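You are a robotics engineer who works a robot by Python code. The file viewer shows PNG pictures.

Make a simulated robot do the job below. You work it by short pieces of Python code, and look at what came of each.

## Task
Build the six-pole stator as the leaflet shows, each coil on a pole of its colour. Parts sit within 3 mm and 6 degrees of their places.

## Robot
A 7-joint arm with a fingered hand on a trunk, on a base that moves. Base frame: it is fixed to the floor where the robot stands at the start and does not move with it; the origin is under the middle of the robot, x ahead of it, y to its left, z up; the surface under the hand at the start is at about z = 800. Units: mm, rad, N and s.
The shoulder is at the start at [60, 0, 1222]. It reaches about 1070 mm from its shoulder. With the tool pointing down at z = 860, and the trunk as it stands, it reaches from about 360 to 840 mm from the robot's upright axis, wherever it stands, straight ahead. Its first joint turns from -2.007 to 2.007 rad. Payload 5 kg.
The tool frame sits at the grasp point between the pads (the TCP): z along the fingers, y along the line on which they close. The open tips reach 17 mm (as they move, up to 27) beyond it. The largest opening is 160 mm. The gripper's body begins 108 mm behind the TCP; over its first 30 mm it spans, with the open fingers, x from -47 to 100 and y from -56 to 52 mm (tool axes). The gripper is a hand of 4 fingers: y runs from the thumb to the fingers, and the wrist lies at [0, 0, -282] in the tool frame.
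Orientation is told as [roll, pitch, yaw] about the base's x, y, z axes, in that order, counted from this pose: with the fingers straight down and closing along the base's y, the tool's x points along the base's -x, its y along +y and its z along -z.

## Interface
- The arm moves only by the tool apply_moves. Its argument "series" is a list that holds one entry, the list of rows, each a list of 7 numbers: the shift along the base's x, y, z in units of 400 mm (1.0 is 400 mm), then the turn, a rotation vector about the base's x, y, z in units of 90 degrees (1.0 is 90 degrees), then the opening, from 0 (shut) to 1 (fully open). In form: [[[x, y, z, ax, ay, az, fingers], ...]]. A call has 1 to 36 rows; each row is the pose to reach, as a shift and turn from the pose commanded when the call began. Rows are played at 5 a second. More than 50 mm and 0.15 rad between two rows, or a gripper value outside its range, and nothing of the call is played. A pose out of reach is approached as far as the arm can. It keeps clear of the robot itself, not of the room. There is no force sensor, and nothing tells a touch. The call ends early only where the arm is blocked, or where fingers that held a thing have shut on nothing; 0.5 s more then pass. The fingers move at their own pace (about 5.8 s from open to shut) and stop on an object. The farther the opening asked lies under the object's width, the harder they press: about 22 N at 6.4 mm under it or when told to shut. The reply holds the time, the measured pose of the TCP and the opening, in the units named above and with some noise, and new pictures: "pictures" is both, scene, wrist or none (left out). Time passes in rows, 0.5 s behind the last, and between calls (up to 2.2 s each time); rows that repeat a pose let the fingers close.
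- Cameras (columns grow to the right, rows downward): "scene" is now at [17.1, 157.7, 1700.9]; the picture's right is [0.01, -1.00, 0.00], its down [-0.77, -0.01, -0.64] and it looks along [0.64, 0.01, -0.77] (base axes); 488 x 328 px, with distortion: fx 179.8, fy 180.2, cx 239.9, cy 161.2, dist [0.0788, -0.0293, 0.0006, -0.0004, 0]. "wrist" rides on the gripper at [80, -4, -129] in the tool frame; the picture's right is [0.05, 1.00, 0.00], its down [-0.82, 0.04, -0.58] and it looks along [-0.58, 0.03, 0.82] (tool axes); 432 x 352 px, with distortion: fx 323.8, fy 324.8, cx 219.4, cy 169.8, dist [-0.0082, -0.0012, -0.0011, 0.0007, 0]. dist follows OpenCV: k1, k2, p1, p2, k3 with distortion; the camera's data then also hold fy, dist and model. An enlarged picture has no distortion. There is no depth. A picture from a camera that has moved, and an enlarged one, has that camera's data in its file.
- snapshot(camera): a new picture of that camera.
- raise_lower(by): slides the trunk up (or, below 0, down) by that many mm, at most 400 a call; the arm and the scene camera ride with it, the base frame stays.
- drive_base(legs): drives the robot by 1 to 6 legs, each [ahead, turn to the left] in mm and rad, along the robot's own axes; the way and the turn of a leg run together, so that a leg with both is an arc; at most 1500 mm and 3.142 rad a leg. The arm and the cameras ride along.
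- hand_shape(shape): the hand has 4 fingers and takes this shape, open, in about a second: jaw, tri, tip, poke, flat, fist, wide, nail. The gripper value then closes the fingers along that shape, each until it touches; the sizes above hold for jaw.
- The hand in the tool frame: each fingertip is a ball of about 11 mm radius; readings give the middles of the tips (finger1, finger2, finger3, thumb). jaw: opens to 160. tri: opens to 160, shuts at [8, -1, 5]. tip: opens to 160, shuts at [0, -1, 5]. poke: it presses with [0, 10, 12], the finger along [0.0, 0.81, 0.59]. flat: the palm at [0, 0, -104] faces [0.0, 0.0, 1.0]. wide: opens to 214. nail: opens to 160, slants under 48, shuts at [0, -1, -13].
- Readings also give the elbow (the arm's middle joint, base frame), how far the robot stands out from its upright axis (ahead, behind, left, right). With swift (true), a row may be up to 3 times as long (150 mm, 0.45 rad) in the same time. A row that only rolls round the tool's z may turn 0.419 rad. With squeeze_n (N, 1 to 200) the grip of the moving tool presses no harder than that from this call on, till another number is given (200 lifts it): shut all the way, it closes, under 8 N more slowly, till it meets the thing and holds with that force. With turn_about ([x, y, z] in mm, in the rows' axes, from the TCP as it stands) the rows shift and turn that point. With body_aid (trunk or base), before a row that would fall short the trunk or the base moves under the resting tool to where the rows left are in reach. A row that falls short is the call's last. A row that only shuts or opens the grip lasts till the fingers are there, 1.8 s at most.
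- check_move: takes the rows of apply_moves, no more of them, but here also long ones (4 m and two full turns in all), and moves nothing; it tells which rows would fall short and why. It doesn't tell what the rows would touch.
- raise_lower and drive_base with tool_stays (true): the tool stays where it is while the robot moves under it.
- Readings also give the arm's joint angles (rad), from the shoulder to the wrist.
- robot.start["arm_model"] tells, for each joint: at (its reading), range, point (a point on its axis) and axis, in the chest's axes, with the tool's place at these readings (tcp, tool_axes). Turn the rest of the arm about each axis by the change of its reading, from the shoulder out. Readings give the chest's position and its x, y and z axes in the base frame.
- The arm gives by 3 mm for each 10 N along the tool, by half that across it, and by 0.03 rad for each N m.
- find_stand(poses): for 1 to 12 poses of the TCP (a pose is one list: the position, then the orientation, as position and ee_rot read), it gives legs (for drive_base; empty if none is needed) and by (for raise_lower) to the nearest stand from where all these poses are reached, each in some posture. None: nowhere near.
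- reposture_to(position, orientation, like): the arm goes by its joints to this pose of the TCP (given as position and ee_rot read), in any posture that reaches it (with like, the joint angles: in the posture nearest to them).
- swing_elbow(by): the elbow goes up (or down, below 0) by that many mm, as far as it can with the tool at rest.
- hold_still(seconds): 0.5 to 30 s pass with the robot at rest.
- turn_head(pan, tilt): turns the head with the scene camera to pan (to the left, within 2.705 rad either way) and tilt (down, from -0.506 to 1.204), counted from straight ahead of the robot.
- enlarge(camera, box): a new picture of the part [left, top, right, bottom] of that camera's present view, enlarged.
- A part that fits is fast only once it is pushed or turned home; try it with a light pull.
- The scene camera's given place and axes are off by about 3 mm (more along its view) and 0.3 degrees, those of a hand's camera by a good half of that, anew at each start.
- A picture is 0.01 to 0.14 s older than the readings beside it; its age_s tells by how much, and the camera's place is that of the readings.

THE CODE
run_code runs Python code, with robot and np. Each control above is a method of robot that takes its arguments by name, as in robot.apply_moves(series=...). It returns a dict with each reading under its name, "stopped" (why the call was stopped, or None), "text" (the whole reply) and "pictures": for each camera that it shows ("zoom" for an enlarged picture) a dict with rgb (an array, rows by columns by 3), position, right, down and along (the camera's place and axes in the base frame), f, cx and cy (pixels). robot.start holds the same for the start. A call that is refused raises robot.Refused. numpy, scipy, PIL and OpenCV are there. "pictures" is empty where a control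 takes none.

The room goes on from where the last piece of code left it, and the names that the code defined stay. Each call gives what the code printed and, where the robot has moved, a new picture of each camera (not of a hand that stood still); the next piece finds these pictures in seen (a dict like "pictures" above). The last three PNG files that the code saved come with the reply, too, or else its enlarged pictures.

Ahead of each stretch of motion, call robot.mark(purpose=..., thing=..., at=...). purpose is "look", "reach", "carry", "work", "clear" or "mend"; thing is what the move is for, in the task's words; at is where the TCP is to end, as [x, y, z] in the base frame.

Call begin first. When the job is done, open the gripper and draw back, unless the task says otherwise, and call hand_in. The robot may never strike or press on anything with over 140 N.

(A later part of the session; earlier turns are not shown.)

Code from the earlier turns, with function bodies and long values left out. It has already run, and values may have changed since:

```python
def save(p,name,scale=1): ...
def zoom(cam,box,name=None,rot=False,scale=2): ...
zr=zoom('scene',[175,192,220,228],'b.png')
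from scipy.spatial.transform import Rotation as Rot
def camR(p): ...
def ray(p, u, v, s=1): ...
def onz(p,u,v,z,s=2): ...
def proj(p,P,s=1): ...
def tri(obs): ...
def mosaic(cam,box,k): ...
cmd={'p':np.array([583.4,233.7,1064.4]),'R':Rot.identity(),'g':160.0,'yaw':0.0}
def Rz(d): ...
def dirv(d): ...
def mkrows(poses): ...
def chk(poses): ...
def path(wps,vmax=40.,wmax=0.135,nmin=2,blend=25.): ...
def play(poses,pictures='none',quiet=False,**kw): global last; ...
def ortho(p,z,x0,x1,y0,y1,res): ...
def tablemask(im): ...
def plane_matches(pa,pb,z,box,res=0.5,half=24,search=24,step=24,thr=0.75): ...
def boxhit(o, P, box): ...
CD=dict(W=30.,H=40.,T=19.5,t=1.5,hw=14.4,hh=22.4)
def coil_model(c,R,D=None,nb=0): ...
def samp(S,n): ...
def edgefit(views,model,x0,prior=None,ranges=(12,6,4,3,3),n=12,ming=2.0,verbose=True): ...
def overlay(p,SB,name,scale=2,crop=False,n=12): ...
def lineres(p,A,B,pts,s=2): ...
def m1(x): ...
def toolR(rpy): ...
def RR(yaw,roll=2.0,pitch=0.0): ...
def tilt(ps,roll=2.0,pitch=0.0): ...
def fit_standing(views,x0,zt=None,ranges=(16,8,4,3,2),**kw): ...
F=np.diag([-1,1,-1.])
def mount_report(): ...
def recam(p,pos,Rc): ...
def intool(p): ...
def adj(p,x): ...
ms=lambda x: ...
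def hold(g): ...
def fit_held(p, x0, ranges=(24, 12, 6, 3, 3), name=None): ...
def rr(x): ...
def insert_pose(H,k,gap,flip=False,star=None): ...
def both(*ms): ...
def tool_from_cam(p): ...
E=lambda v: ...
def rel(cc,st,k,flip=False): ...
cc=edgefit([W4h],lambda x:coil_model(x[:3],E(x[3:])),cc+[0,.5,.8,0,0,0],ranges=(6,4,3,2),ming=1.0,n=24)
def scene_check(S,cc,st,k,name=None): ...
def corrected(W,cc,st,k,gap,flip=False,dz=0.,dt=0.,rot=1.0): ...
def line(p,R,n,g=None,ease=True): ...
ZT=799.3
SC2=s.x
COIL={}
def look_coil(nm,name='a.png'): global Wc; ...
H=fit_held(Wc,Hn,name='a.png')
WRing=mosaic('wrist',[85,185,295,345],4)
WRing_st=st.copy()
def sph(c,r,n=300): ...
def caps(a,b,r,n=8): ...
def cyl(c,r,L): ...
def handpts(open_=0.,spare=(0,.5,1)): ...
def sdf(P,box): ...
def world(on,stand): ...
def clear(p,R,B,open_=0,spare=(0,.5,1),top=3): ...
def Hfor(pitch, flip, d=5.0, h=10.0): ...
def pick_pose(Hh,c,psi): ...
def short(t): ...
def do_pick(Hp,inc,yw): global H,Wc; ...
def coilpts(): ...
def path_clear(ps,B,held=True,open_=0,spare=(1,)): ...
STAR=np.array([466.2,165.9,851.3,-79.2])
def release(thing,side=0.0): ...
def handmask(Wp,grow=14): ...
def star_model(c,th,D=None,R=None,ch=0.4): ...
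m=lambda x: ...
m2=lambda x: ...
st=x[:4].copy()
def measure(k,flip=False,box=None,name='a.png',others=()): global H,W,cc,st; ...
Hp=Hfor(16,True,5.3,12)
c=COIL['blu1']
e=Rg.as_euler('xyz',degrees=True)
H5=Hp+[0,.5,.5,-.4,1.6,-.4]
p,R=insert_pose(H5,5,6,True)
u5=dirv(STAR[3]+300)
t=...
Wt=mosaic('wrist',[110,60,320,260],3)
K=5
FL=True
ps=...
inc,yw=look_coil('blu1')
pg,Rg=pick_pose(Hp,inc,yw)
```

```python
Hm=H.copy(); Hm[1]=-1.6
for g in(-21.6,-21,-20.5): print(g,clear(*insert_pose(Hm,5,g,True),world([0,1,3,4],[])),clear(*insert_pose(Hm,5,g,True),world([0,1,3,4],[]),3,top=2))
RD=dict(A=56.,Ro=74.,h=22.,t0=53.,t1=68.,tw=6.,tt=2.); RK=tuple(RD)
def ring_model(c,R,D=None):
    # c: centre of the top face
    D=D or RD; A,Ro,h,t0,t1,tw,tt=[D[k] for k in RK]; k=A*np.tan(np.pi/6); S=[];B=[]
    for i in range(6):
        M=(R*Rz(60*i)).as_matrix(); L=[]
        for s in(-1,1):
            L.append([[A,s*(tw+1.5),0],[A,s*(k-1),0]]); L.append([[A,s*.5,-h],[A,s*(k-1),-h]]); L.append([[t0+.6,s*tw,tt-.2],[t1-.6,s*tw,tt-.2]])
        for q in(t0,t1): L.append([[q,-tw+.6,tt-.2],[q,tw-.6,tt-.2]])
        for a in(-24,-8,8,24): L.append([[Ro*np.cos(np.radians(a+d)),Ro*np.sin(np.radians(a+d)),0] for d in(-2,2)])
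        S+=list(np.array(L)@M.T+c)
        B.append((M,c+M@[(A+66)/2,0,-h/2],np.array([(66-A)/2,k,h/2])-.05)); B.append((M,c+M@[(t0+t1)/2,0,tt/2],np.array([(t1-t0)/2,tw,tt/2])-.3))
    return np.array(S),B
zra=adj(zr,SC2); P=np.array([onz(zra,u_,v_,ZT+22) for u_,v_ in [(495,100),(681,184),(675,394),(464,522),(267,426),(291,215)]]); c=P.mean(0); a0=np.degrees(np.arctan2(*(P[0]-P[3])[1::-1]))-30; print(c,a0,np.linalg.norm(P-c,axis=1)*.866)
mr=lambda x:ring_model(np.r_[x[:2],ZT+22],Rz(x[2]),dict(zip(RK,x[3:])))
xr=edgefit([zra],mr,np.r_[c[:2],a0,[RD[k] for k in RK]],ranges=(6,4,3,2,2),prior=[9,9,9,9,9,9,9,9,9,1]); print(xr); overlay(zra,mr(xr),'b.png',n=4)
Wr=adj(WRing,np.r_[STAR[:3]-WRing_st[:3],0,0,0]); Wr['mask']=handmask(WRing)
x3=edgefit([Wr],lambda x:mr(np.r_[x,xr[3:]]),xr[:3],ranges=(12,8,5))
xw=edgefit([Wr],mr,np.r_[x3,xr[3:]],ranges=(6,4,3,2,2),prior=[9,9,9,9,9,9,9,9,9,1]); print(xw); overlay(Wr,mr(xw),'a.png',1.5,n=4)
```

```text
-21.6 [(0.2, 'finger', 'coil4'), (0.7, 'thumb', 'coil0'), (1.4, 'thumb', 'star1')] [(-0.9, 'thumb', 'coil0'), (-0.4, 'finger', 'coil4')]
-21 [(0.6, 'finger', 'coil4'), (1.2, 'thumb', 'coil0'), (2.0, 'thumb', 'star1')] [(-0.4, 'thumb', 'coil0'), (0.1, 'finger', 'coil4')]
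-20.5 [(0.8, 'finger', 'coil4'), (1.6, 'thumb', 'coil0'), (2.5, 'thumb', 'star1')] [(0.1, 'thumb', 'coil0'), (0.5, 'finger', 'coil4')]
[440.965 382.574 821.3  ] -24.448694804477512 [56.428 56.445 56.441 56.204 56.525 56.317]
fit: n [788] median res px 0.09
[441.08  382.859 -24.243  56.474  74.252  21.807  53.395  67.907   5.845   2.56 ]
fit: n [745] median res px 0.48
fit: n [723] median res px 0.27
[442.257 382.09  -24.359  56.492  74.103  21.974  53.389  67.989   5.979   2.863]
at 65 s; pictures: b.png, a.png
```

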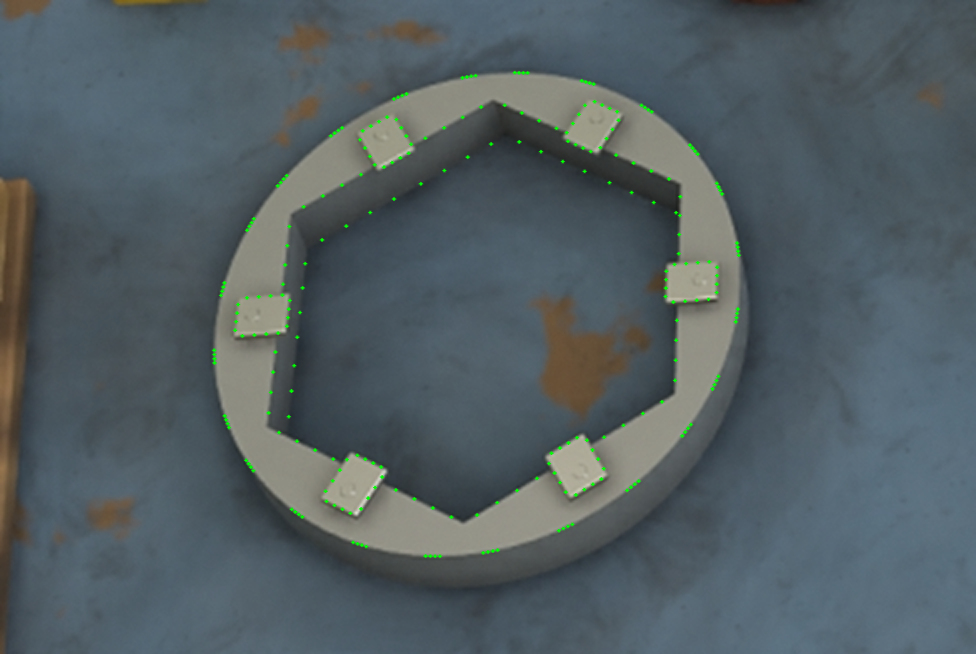

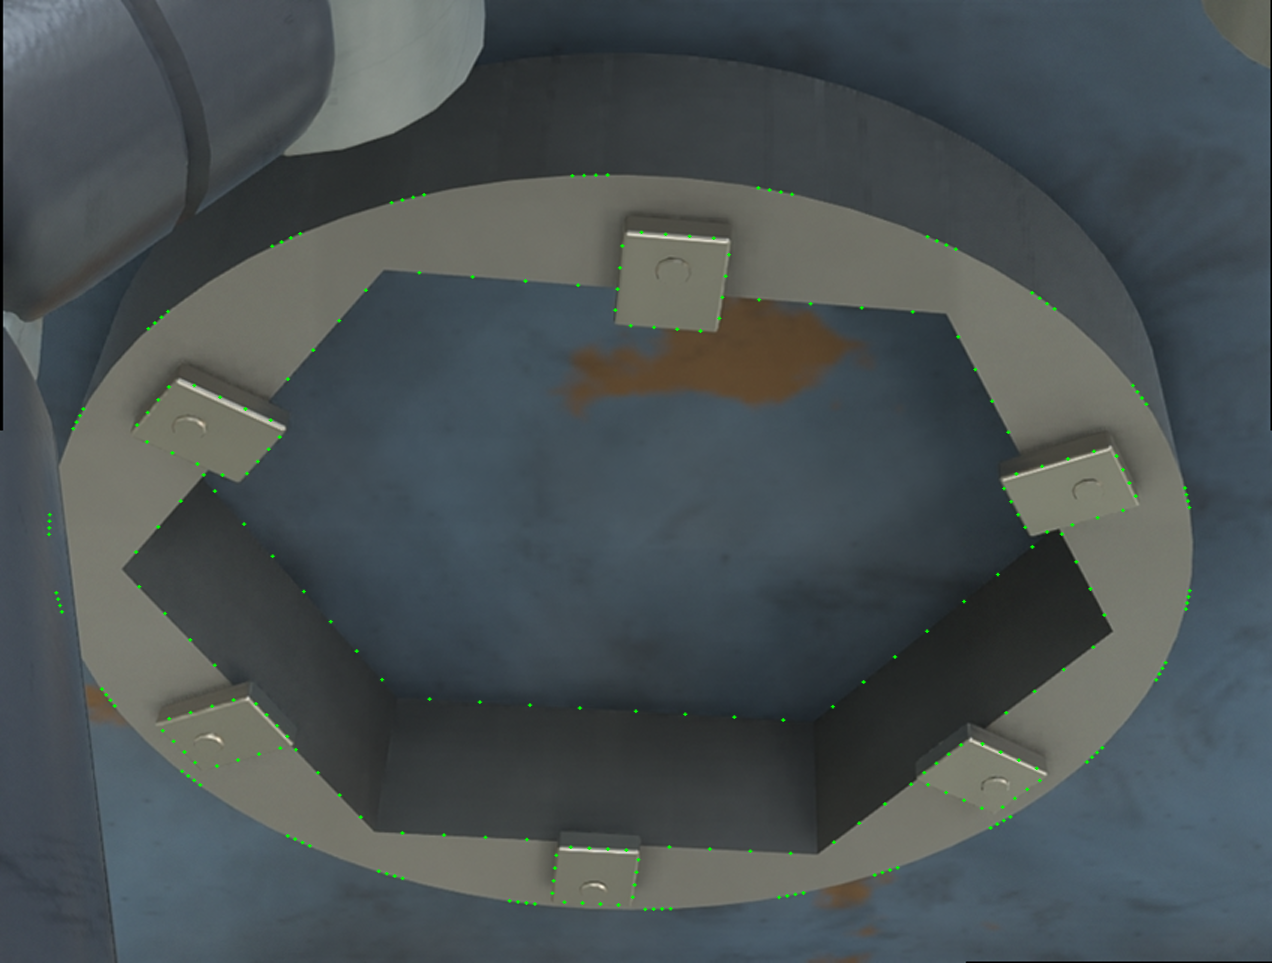

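```python
RD.update(A=56.4,Ro=74,h=22,t0=53.3,t1=67.9,tw=6,tt=2.9); RING=np.array([441.7,382.4,-24.3])
robot.mark(purpose='carry',thing='blue coil',at=[float(v) for v in insert_pose(H,K,-21.6,FL)[0]])
z0=last['chest position'][2]
r=robot.raise_lower(by=70); print(r['text']); last=r
cmd['p']=cmd['p']+[0,0,70]
p,R=insert_pose(H,K,5,FL); e=R.as_euler('xyz',degrees=True); u=dirv(STAR[3]+60*K)
ps=tilt(path([(p+u*9+[10,18,52],e[2]-3,22),(p+u*13+[0,0,30],e[2],22),(p+u*10+[0,0,1],e[2],22),(p,e[2],22)],vmax=40,blend=14),e[0],e[1]); pc=path_clear(ps,world([0,1,3,4],['blu2'])); print(len(ps),pc)
t=chk(ps); print(t); print(np.array([q[0] for q in ps]))
print(chk([(cmd['p'],cmd['R'],22)]), cmd['p']+cmd['R'].apply(np.array(r['fingertips'])@F))
```

```text
clock: 66.5
position: [571.3, 449.2, 904.0]
ee_rot: [0.017, -0.277, -0.489]
finger_gap: 27.7
shape: tip
fingertips: [[29.6, 95.3, 4.0], [0.0, 23.9, 5.1], [-30.1, 94.3, 4.9], [0.1, -23.8, 3.3]]
joint angles: [-1.072, 1.122, -0.394, 1.326, -0.063, 0.766, -0.483]
elbow: [247.9, 311.3, 1426.0]
trunk travel left (down, up): [-901.0, 89.0]
robot x, y, heading: [0.9, -1.4, -0.004]
stands out: [660.0, 302.0, 563.0, 345.0]
chest position: [1.1, 0.4, 1290.3]
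chest axes: [[1.0, 0.0, -0.0002], [0.0, 1.0, -0.0005], [0.0002, 0.0005, 1.0]]
head pan, tilt: [0.012, 0.871]
13 ((12.6, 'finger', 'star10', 12), (5.3, 'star10', 12))
every row is in reach
fingertips at the last pose, as now bent (base frame): [[328.0, 171.0, 845.0], [398.0, 136.0, 851.0], [373.0, 208.0, 861.0], [428.0, 101.0, 852.0]]
[[564.458 435.296 903.933]
 [550.961 407.907 904.191]
 [534.09  373.67  904.512]
 [517.219 339.433 904.834]
 [500.348 305.196 905.155]
 [483.478 270.959 905.477]
 [466.607 236.722 905.799]
 [449.736 202.485 906.12 ]
 [432.865 168.248 906.442]
 [415.918 134.135 905.707]
 [402.375 111.261 883.505]
 [403.395 111.161 860.091]
 [410.571 117.355 854.806]]
every row is in reach
fingertips at the last pose, as now bent (base frame): [[592.0, 547.0, 894.0], [584.0, 469.0, 900.0], [643.0, 519.0, 910.0], [562.0, 428.0, 901.0]] [[590.919 546.343 893.4  ]
 [583.501 469.626 899.304]
 [641.493 518.673 908.974]
 [560.991 427.543 900.206]]
at 66 s; pictures: scene, wrist
```

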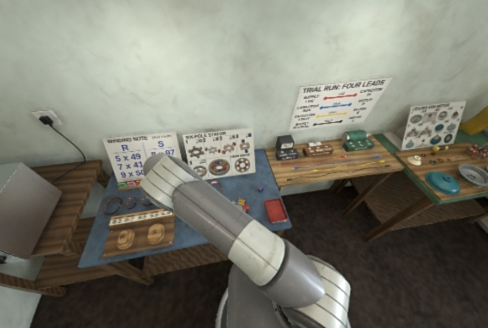

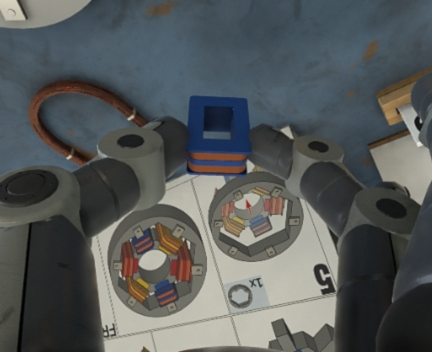

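```python
def slow_end(ps,k=3):
    out=list(ps[:-k])
    for a,b in zip(ps[-k-1:-1],ps[-k:]):
        out+= [((a[0]+b[0])/2,Rot.from_rotvec((b[1]*a[1].inv()).as_rotvec()/2)*a[1],b[2]),b]
    return out
cmd['p']=cmd['p']+[0.5,0.3,0.3]
ps=slow_end(ps); r=play(ps); measure(K,FL,others=(0,1,3,4))
```

```text
stopped None t 69.9 cmd [410.571 117.355 854.806] 41.02 | pos [411.6, 116.6, 856.3] rot [  1.089 -16.215  40.795] gap 27.7 
 tips [[30.5, 93.8, 3.8], [0.0, 23.9, 5.1], [-30.1, 94.3, 4.9], [0.1, -23.8, 3.3]] q [-0.449, 0.859, -0.223, 2.438, -0.503, -0.576, -1.187]
fit: n [696] median res px 0.16
fit: n [247] median res px 0.18
star [466.221 164.043 850.24  -79.651] held [ -0.125   0.027 -14.857  -1.491  16.332  -0.723] 
REL gap,tang,z / roll,pitch,yaw [4.514 0.368 0.633] [ 0.251 -0.103  0.025]
at 70 s; pictures: scene, wrist, a.png
```

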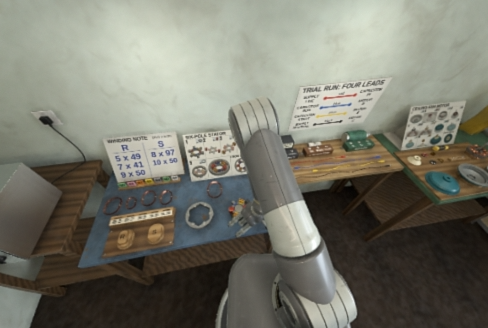

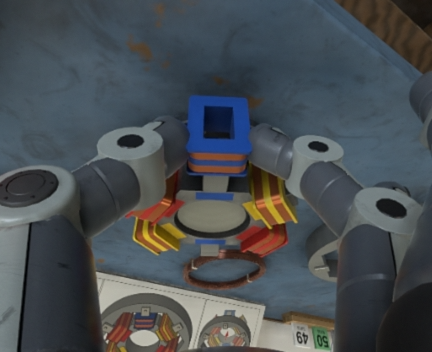

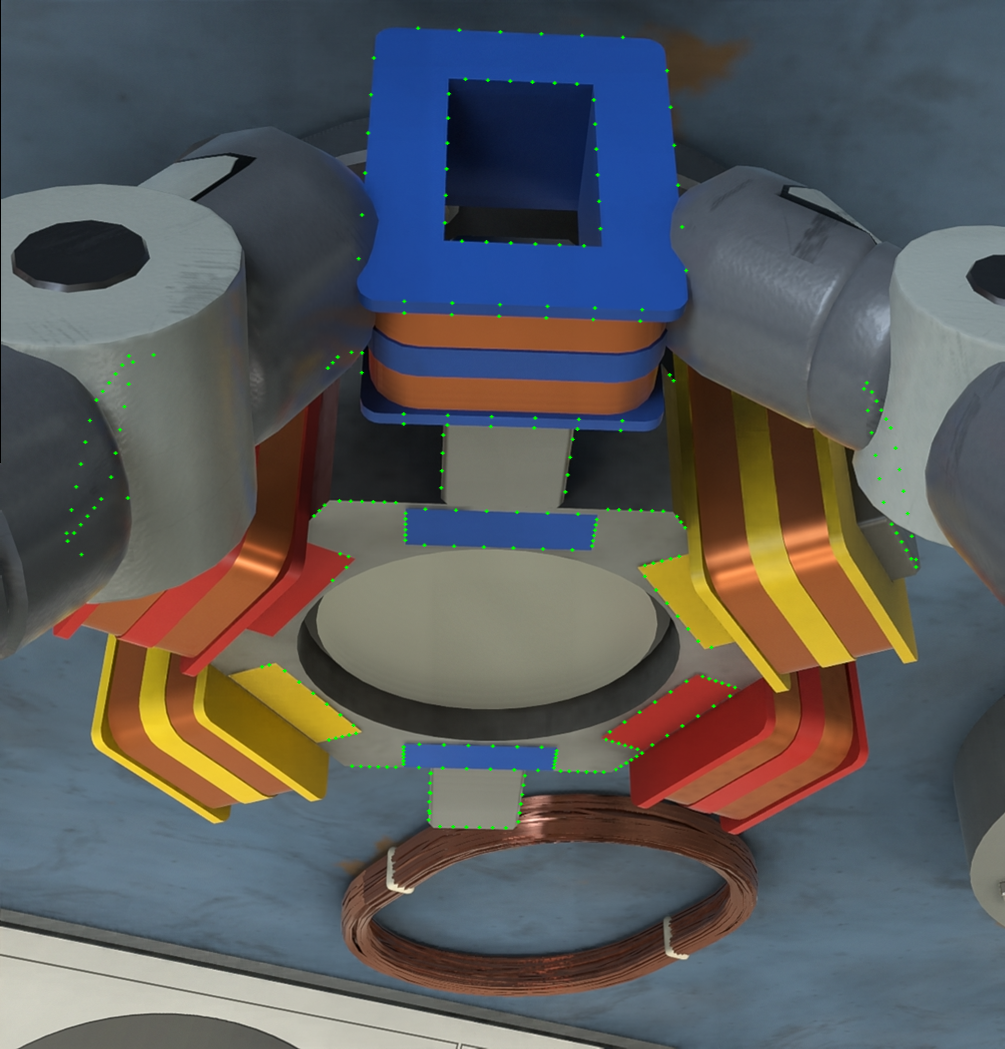

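```python
f0=rel(cc,st,K,FL)[0]
ps=[(*corrected(W,cc,st,K,g,FL,rot=0.5,dt=0.3*f0[1],dz=0.2*f0[2]),22) for g in (2.3,0.7,-0.6,-2.2)]
r=play(ps); measure(K,FL,others=(0,1,3,4))
if rel(cc,st,K,FL)[0][0]<-1.0:
    p,R=corrected(W,cc,st,K,-23.0,FL,rot=0.5)
    robot.mark(purpose='work',thing='blue coil',at=[float(v) for v in p])
    r=play(line(p,R,6)); measure(K,FL,others=(0,1,3,4))
```

```text
stopped None t 71.1 cmd [415.53  121.868 854.287] 40.97 | pos [416.9, 121.2, 854.5] rot [  1.089 -16.215  40.795] gap 27.7 
 tips [[30.5, 93.8, 3.8], [0.0, 23.9, 5.1], [-30.1, 94.3, 4.9], [0.1, -23.8, 3.3]] q [-0.447, 0.859, -0.215, 2.419, -0.517, -0.555, -1.178]
fit: n [665] median res px 0.25
fit: n [246] median res px 0.16
star [467.419 165.314 851.73  -78.863] held [ -0.14    0.16  -14.805  -1.241  16.326  -0.602] 
REL gap,tang,z / roll,pitch,yaw [-2.198  0.391 -0.287] [ 0.075  0.008 -0.597]
stopped None t 72.5 cmd [430.993 135.792 854.575] 41.25 | pos [431.0, 135.2, 855.3] rot [  1.089 -16.157  41.138] gap 27.6 
 tips [[30.5, 93.8, 3.8], [0.0, 23.9, 5.1], [-30.1, 94.3, 4.9], [0.1, -23.8, 3.3]] q [-0.445, 0.853, -0.188, 2.374, -0.555, -0.494, -1.159]
fit: n [551] median res px 0.18
fit: n [178] median res px 0.12
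star [466.578 166.295 851.792 -79.108] held [ -0.225   0.042 -14.876  -1.522  16.241  -0.624] 
REL gap,tang,z / roll,pitch,yaw [-21.368  -0.336  -0.056] [ 0.369 -0.1   -0.021]
at 72 s; pictures: scene, wrist, a.png
```

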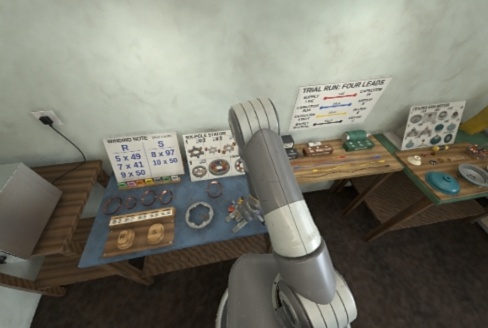

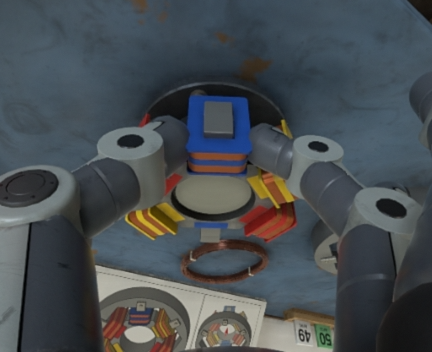

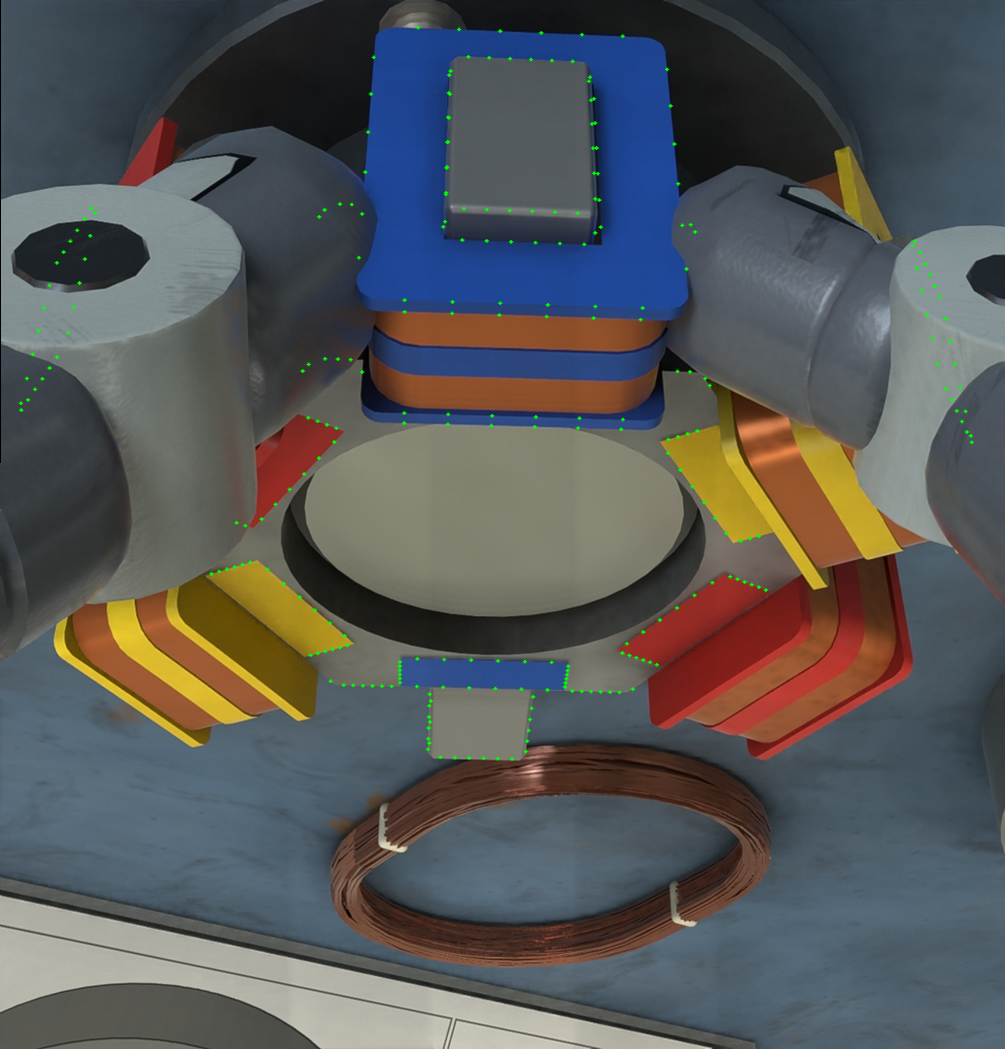

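```python
release('blue coil',0.0)
def seated(Wp,ks,name=None,fixH=True):
    Wp['mask']=Wp.get('mask',np.zeros(Wp['rgb'].shape[:2],'uint8'))
    cm=lambda s,k,d=(0,0),D=None: coil_model(s[:3]+Rz(s[3]+60*k).apply([43+d[0],d[1],-11.28]),Rz(s[3]+60*k),D)
    m=lambda s: both(star_model(s[:3],s[3]),*[cm(s,k) for k in ks])
    Wp['occ']=[]
    s2=edgefit([Wp],lambda x:m(np.r_[x,STAR[2:]]),STAR[:2],ranges=(30,20,12),verbose=False,n=6)
    s=edgefit([Wp],m,np.r_[s2,STAR[2:]],ranges=(12,8,5),verbose=False,n=6)
    Wp['occ']=sum([cm(s,k,D=dict(CD,W=31,H=39,T=19))[1] for k in ks],[])
    s=edgefit([Wp],lambda x:star_model(x[:3],x[3]),s,ranges=(5,3,2,2),n=20); Wp['occ']=[]
    mm=lambda d: both(star_model(s[:3],s[3]),*[cm(s,k,d[2*i:2*i+2]) for i,k in enumerate(ks)])
    d=edgefit([Wp],mm,np.zeros(2*len(ks)),ranges=(6,4,3,2),prior=[3]*(2*len(ks)),n=10)
    print('star',s,'coils out of home (radial, tangential):',{k:np.round(d[2*i:2*i+2],2).tolist() for i,k in enumerate(ks)})
    if name: overlay(Wp,mm(d*0),name,1,n=4)
    return s,d
Wt=mosaic('wrist',[120,55,315,220],5); seated(Wt,[0,1,3,4,5],'c.png')
K=2; FL=False; Hp=Hfor(16,FL,5.0,12); c=COIL['blu2']; pg,Rg=pick_pose(Hp,np.r_[c[:2],ZT+19],c[2]); e=Rg.as_euler('xyz',degrees=True)
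robot.mark(purpose='reach',thing='blue coil',at=[float(v) for v in pg])
ps=tilt(path([(cmd['p']+[35,-20,8],cmd['yaw'],42),(pg+[-25,13,54],e[2],42),(pg+[0,0,36],e[2],42)],vmax=40,wmax=0.14,blend=40),e[0],e[1]); pc=path_clear(ps,world([0,1,3,4,5],['blu2']),False,6,(0,.5)); print(len(ps),pc); assert pc[0][0]>8
r=play(ps)
inc,yw=look_coil('blu2')
pg,Rg=pick_pose(Hp,inc,yw); print(clear(pg,Rg,world([0,1,3,4,5],[]),6))
z=zoom('scene',[215,190,265,228],'b.png')
```

```text
stopped None t 74.2 cmd [428.722 133.831 890.575] 41.25 | pos [430.1, 135.4, 892.3] rot [  1.031 -16.444  41.253] gap 38.7 
 tips [[29.5, 109.5, -4.0], [-0.3, 27.9, 5.9], [-30.3, 111.0, -4.4], [0.2, -31.6, 3.1]] q [-0.414, 0.733, -0.166, 2.424, -0.644, -0.417, -1.136]
fit: n [694] median res px 0.32
fit: n [687] median res px 0.26
star [465.838 165.684 852.063 -78.261] coils out of home (radial, tangential): {0: [0.7, 0.13], 1: [-0.19, 0.07], 3: [-0.09, -0.14], 4: [0.11, -0.41], 5: [0.05, -0.39]}
8 ((18.2, 'thumb', 'coil0', 0), (99,))
stopped None t 76.6 cmd [609.689  36.709 870.35 ] 42.22 | pos [611.2, 38.1, 870.3] rot [ 1.031 15.928 41.998] gap 41.3 
 tips [[30.7, 124.4, -14.0], [0.2, 31.1, 5.5], [-30.1, 122.5, -12.3], [0.2, -34.0, 3.6]] q [0.171, 1.143, 0.463, 1.45, -1.021, 1.159, -2.023]
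fit: n [136] median res px 0.17
blu2 by camera [606.723  32.429  42.164 799.815] in commanded frame [604.715  31.53  818.631] 42.28527060055413
[(7.6, 'spare', 'coil0'), (12.9, 'spare', 'coil1'), (12.9, 'spare', 'table')]
at 77 s; pictures: scene, wrist, c.png, a.png, b.png
```

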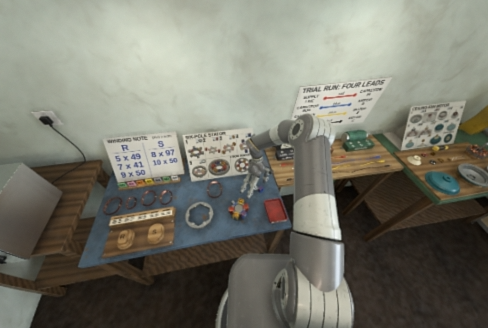

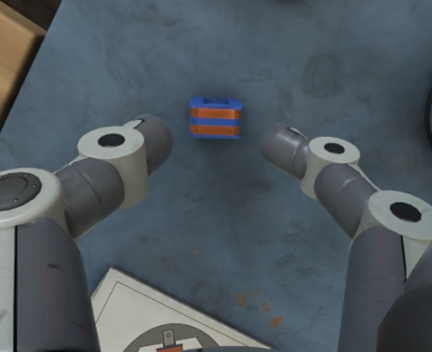

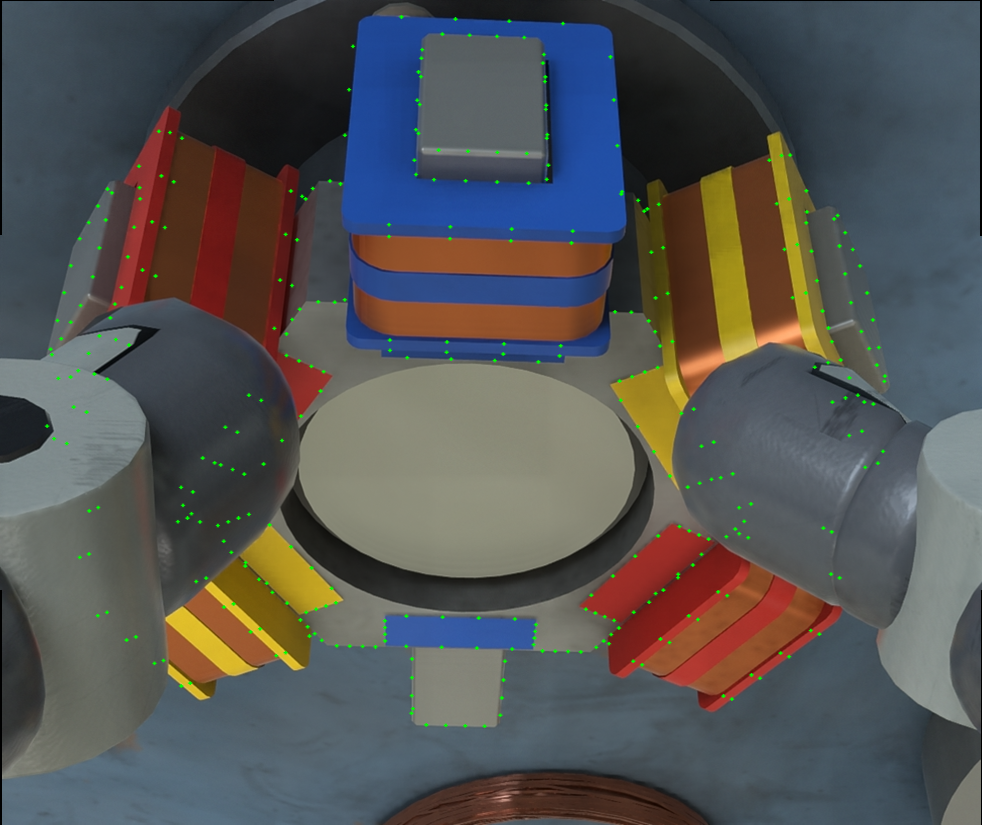

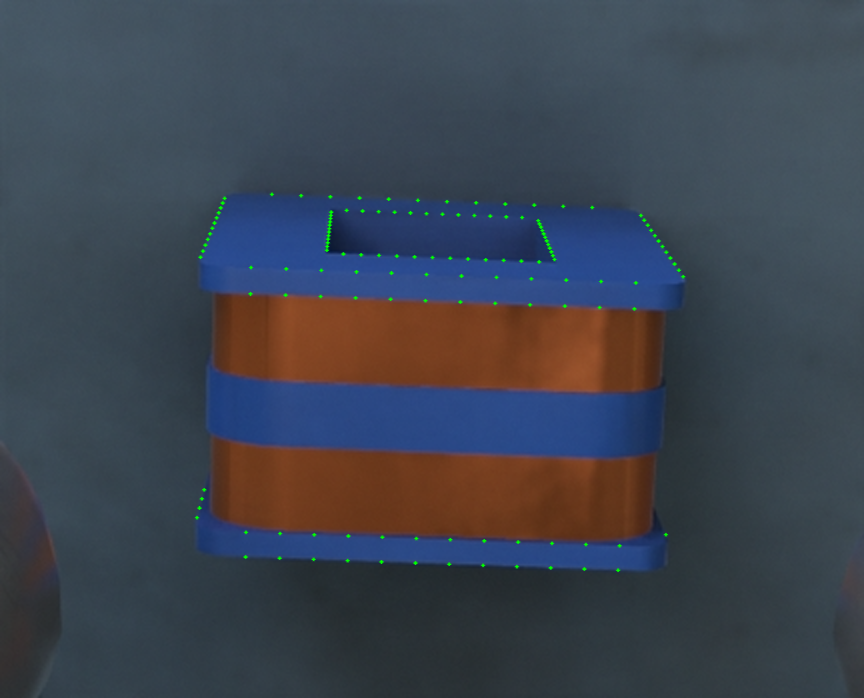

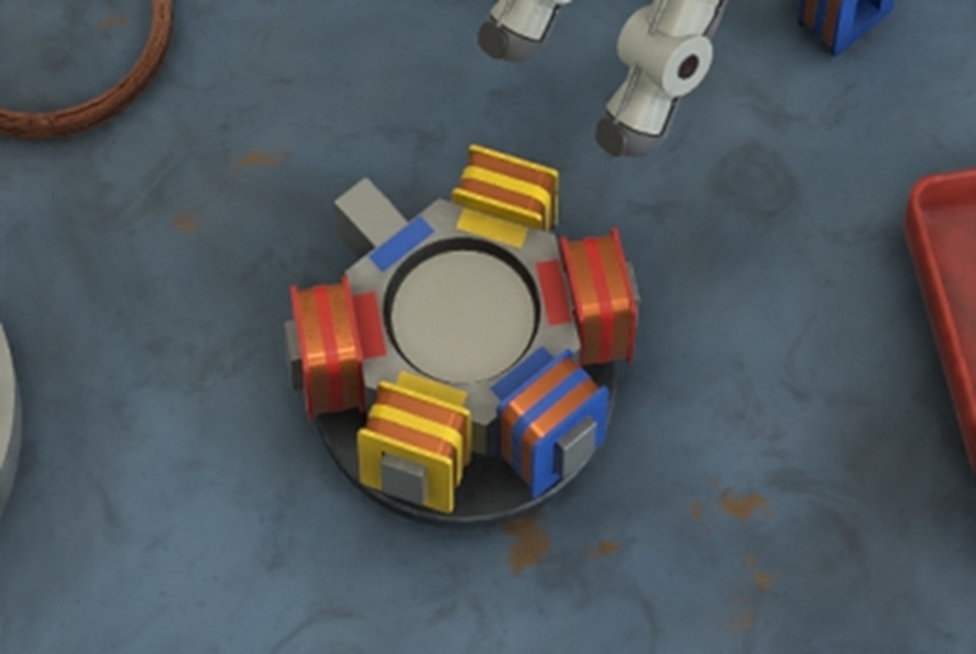

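```python
s_,d_=seated(adj(z,SC2),[0,1,3,4,5],'c.png')
STAR[3]=-78.3
do_pick(Hp,inc+dirv(42)*0.3,yw)
Hm=H.copy(); Hm[1]=-1.4; print(clear(*insert_pose(Hm,2,-21.6),world([0,1,3,4,5],[])))
```

```text
fit: n [919] median res px 0.23
fit: n [951] median res px 0.25
star [464.378 166.25  855.522 -78.29 ] coils out of home (radial, tangential): {0: [0.78, 1.75], 1: [-0.28, 0.5], 3: [-0.03, -0.48], 4: [-0.1, -0.14], 5: [-0.03, -0.25]}
stopped None t 79.1 cmd [609.007  36.413 835.381] 42.29 | pos [610.2, 36.8, 836.6] rot [ 0.917 15.986 42.055] gap 27.3 
 tips [[29.9, 106.9, -1.7], [0.2, 21.8, 5.8], [-29.9, 109.6, -3.9], [-0.2, -25.3, 2.5]] q [0.157, 1.208, 0.442, 1.415, -1.03, 1.121, -2.0]
fit: n [134] median res px 0.19
planned [ -1.499  -1.025 -17.111  -1.04  -15.997   0.287] held [ -1.196  -0.661 -18.056  -1.2   -17.079   0.431]
[(2.4, 'finger', 'coil3'), (2.5, 'thumb', 'coil1'), (3.9, 'thumb', 'star3')]
at 79 s; pictures: scene, wrist, c.png, a.png
```

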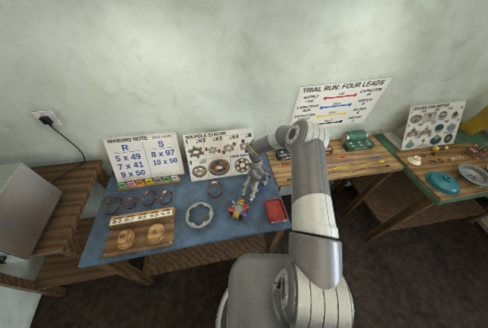

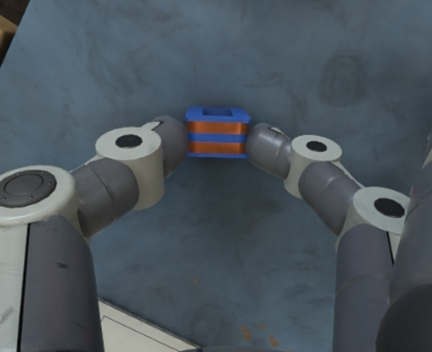

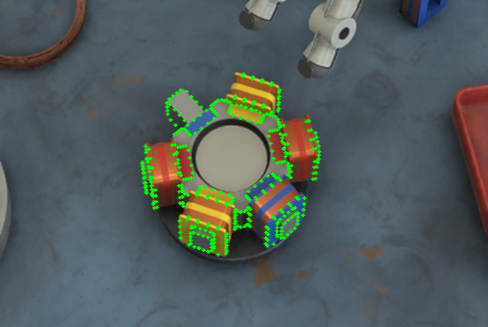

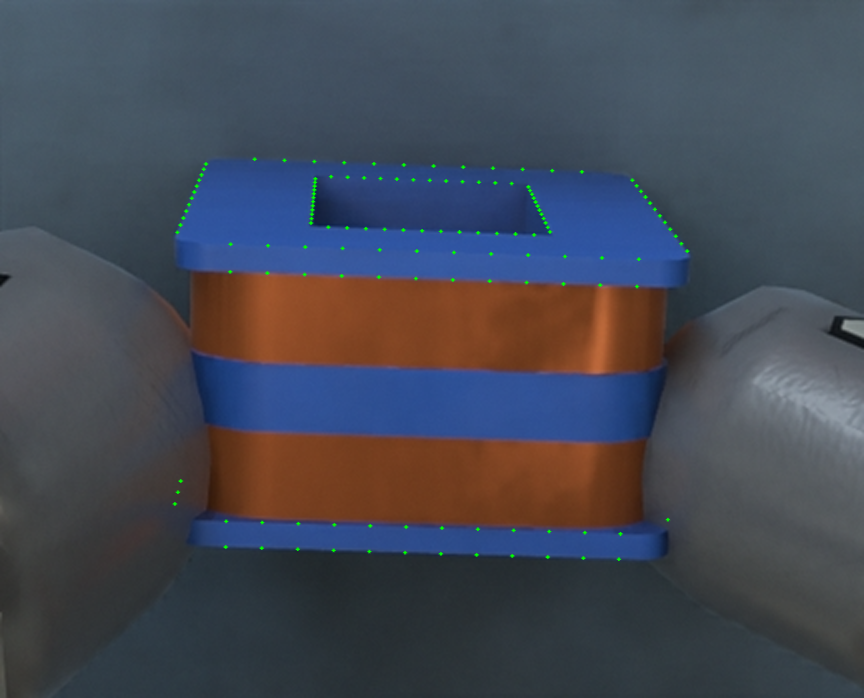

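```python
p,R=insert_pose(H,K,4.5,FL); e=R.as_euler('xyz',degrees=True); u=dirv(STAR[3]+60*K)
ps=tilt(path([(cmd['p']+[3,0,48],cmd['yaw'],22),(p+u*24+[8,-12,22],e[2],22),(p+u*12+[0,0,1],e[2],22),(p,e[2],22)],vmax=34,blend=22),e[0],e[1]); ps=slow_end(ps,2); pc=path_clear(ps,world([0,1,3,4,5],[]),spare=(.5,1)); print(len(ps),pc)
t=chk(ps); print(short(t))
assert pc[0][0]>6 and pc[1][0]>3 and t.startswith('every')
robot.mark(purpose='carry',thing='blue coil',at=[float(v) for v in insert_pose(H,K,-21.6,FL)[0]])
r=play(ps); measure(K,FL,others=(0,1,3,4,5))
```

```text
12 ((14.2, 'finger', 'star4', 11), (4.8, 'star4', 11))
every row is in reach
stopped None t 81.9 cmd [522.374 216.348 857.217] 41.62 | pos [524.0, 217.7, 859.9] rot [ 1.203 16.845 41.597] gap 27.3 
 tips [[30.4, 95.2, 5.5], [0.2, 21.8, 5.8], [-29.4, 95.5, 3.2], [-0.2, -25.3, 2.5]] q [-0.099, 1.15, 0.517, 1.543, -0.988, 1.119, -1.67]
fit: n [454] median res px 0.24
fit: n [246] median res px 0.25
star [467.695 164.851 851.413 -78.348] held [ -1.161  -0.612 -18.067  -1.151 -17.081   0.361] 
REL gap,tang,z / roll,pitch,yaw [ 5.917 -0.395  1.218] [-0.036 -0.215 -0.025]
at 82 s; pictures: scene, wrist, a.png
```

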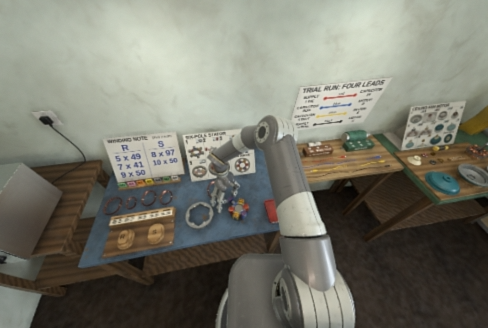

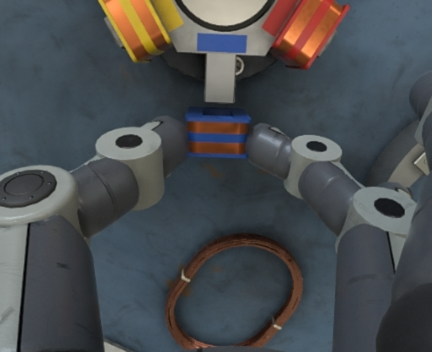

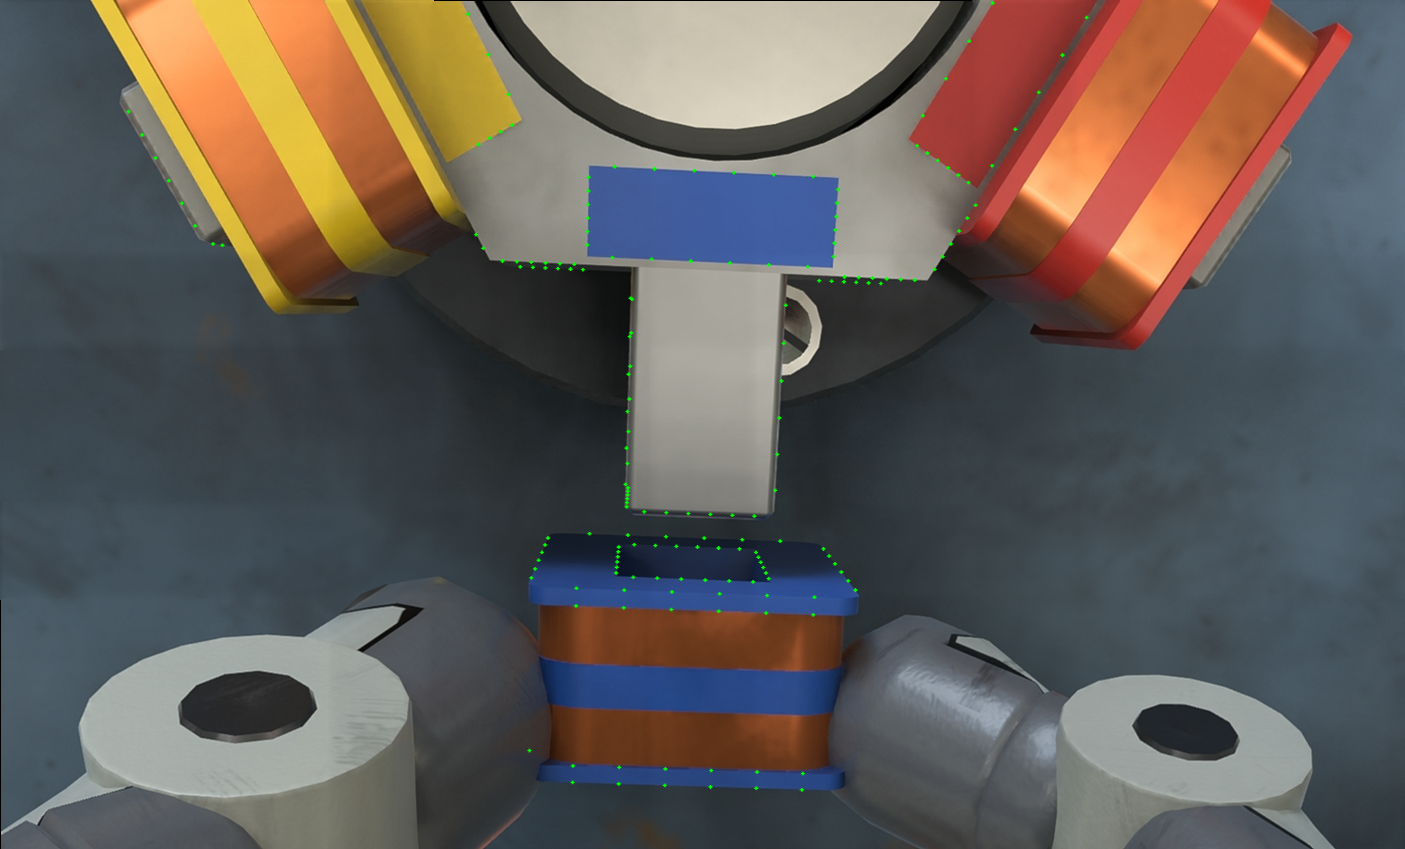

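```python
ps=[(*corrected(W,cc,st,K,g,FL,rot=0.5,dt=-0.1,dz=0.25),22) for g in (3.2,1.4)]
r=play(ps); measure(K,FL,others=(0,1,3,4,5))
```

```text
stopped None t 82.5 cmd [518.828 213.585 856.22 ] 41.64 | pos [520.5, 215.4, 856.6] rot [ 1.203 16.96  41.597] gap 27.3 
 tips [[30.4, 95.2, 5.5], [0.2, 21.8, 5.8], [-29.4, 95.5, 3.2], [-0.2, -25.3, 2.5]] q [-0.094, 1.147, 0.517, 1.559, -0.988, 1.107, -1.662]
fit: n [390] median res px 0.23
fit: n [168] median res px 0.19
star [467.613 166.714 851.043 -78.337] held [ -1.166  -0.629 -18.023  -1.113 -17.132   0.416] 
REL gap,tang,z / roll,pitch,yaw [ 1.195  0.189 -0.766] [ 0.098 -0.275 -0.005]
at 83 s; pictures: scene, wrist, a.png
```

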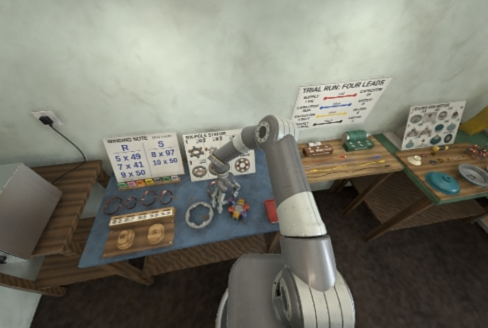

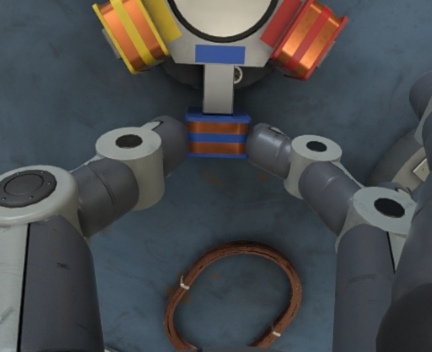

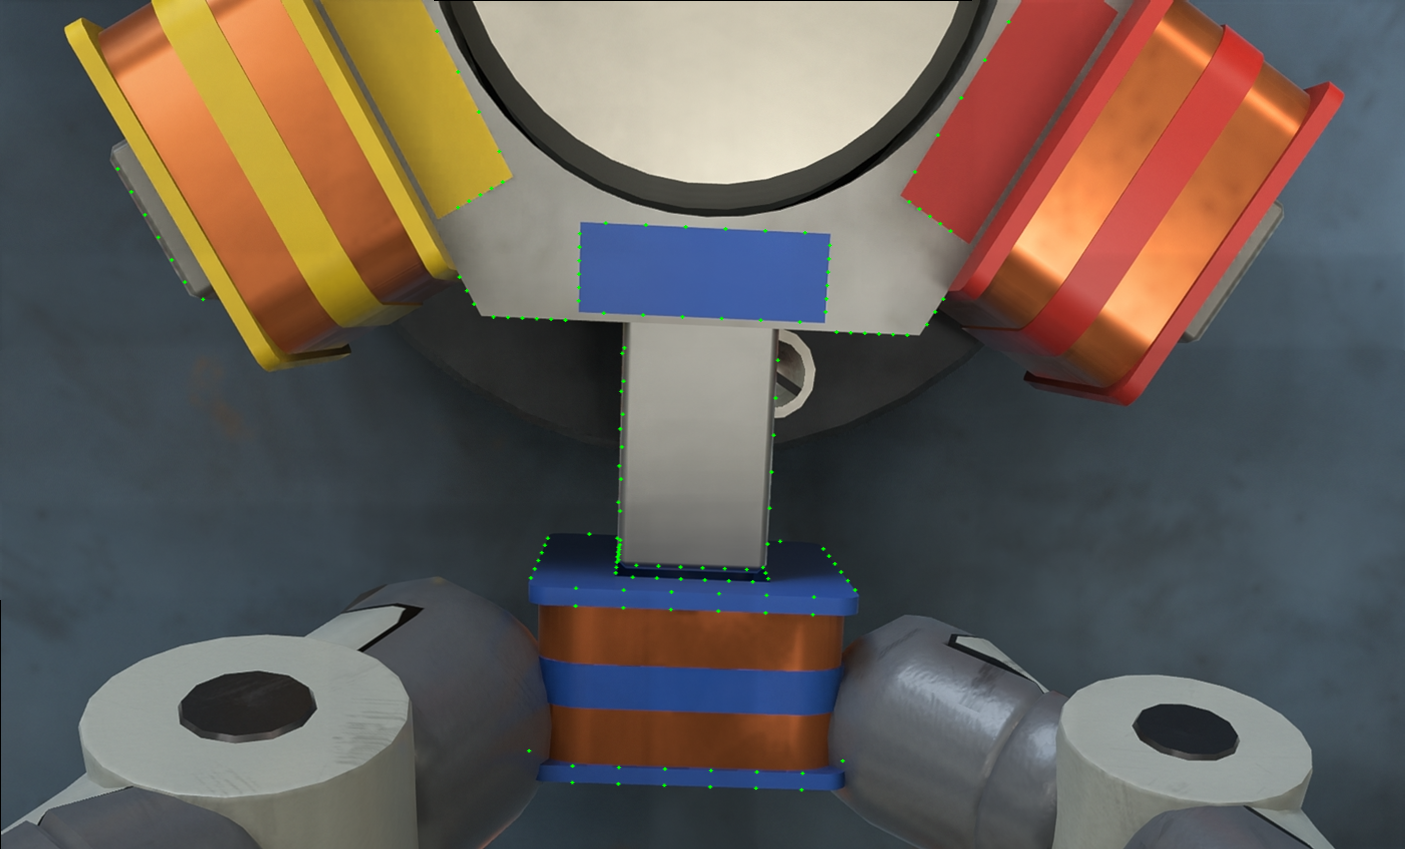

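```python
ps=[(*corrected(W,cc,st,K,g,FL,rot=0.3,dt=0.08,dz=0.0),22) for g in (0.9,0.2,-0.7,-1.8)]
r=play(ps); measure(K,FL,others=(0,1,3,4,5))
if rel(cc,st,K,FL)[0][0]<-0.9:
    p,R=corrected(W,cc,st,K,-22.8,FL,rot=0.5)
    robot.mark(purpose='work',thing='blue coil',at=[float(v) for v in p])
    r=play(line(p,R,6)); measure(K,FL,others=(0,1,3,4,5))
```

```text
stopped None t 83.8 cmd [516.675 211.536 856.963] 41.63 | pos [516.8, 212.1, 857.2] rot [ 1.146 17.59  41.711] gap 27.3 
 tips [[30.4, 95.2, 5.5], [0.2, 21.8, 5.8], [-29.4, 95.5, 3.2], [-0.2, -25.3, 2.5]] q [-0.096, 1.147, 0.513, 1.56, -0.988, 1.115, -1.665]
fit: n [398] median res px 0.22
fit: n [179] median res px 0.12
star [467.332 164.951 851.838 -78.459] held [ -1.252  -0.622 -18.052  -1.138 -16.652   0.399] 
REL gap,tang,z / roll,pitch,yaw [-2.991 -0.129  0.036] [0.075 0.893 0.018]
stopped None t 85.5 cmd [501.659 198.416 857.048] 41.61 | pos [503.8, 198.6, 858.8] rot [ 1.089 16.902 41.654] gap 27.3 
 tips [[30.4, 95.2, 5.5], [0.2, 21.8, 5.8], [-29.4, 95.5, 3.2], [-0.2, -25.3, 2.5]] q [-0.068, 1.112, 0.511, 1.648, -0.99, 1.051, -1.62]
fit: n [462] median res px 0.14
fit: n [113] median res px 0.11
star [466.807 164.958 852.741 -78.428] held [ -1.025  -0.749 -18.122  -1.54  -17.153   0.224] 
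REL gap,tang,z / roll,pitch,yaw [-21.721  -0.533   0.863] [-0.514 -0.245 -0.117]
at 85 s; pictures: scene, wrist, a.png
```

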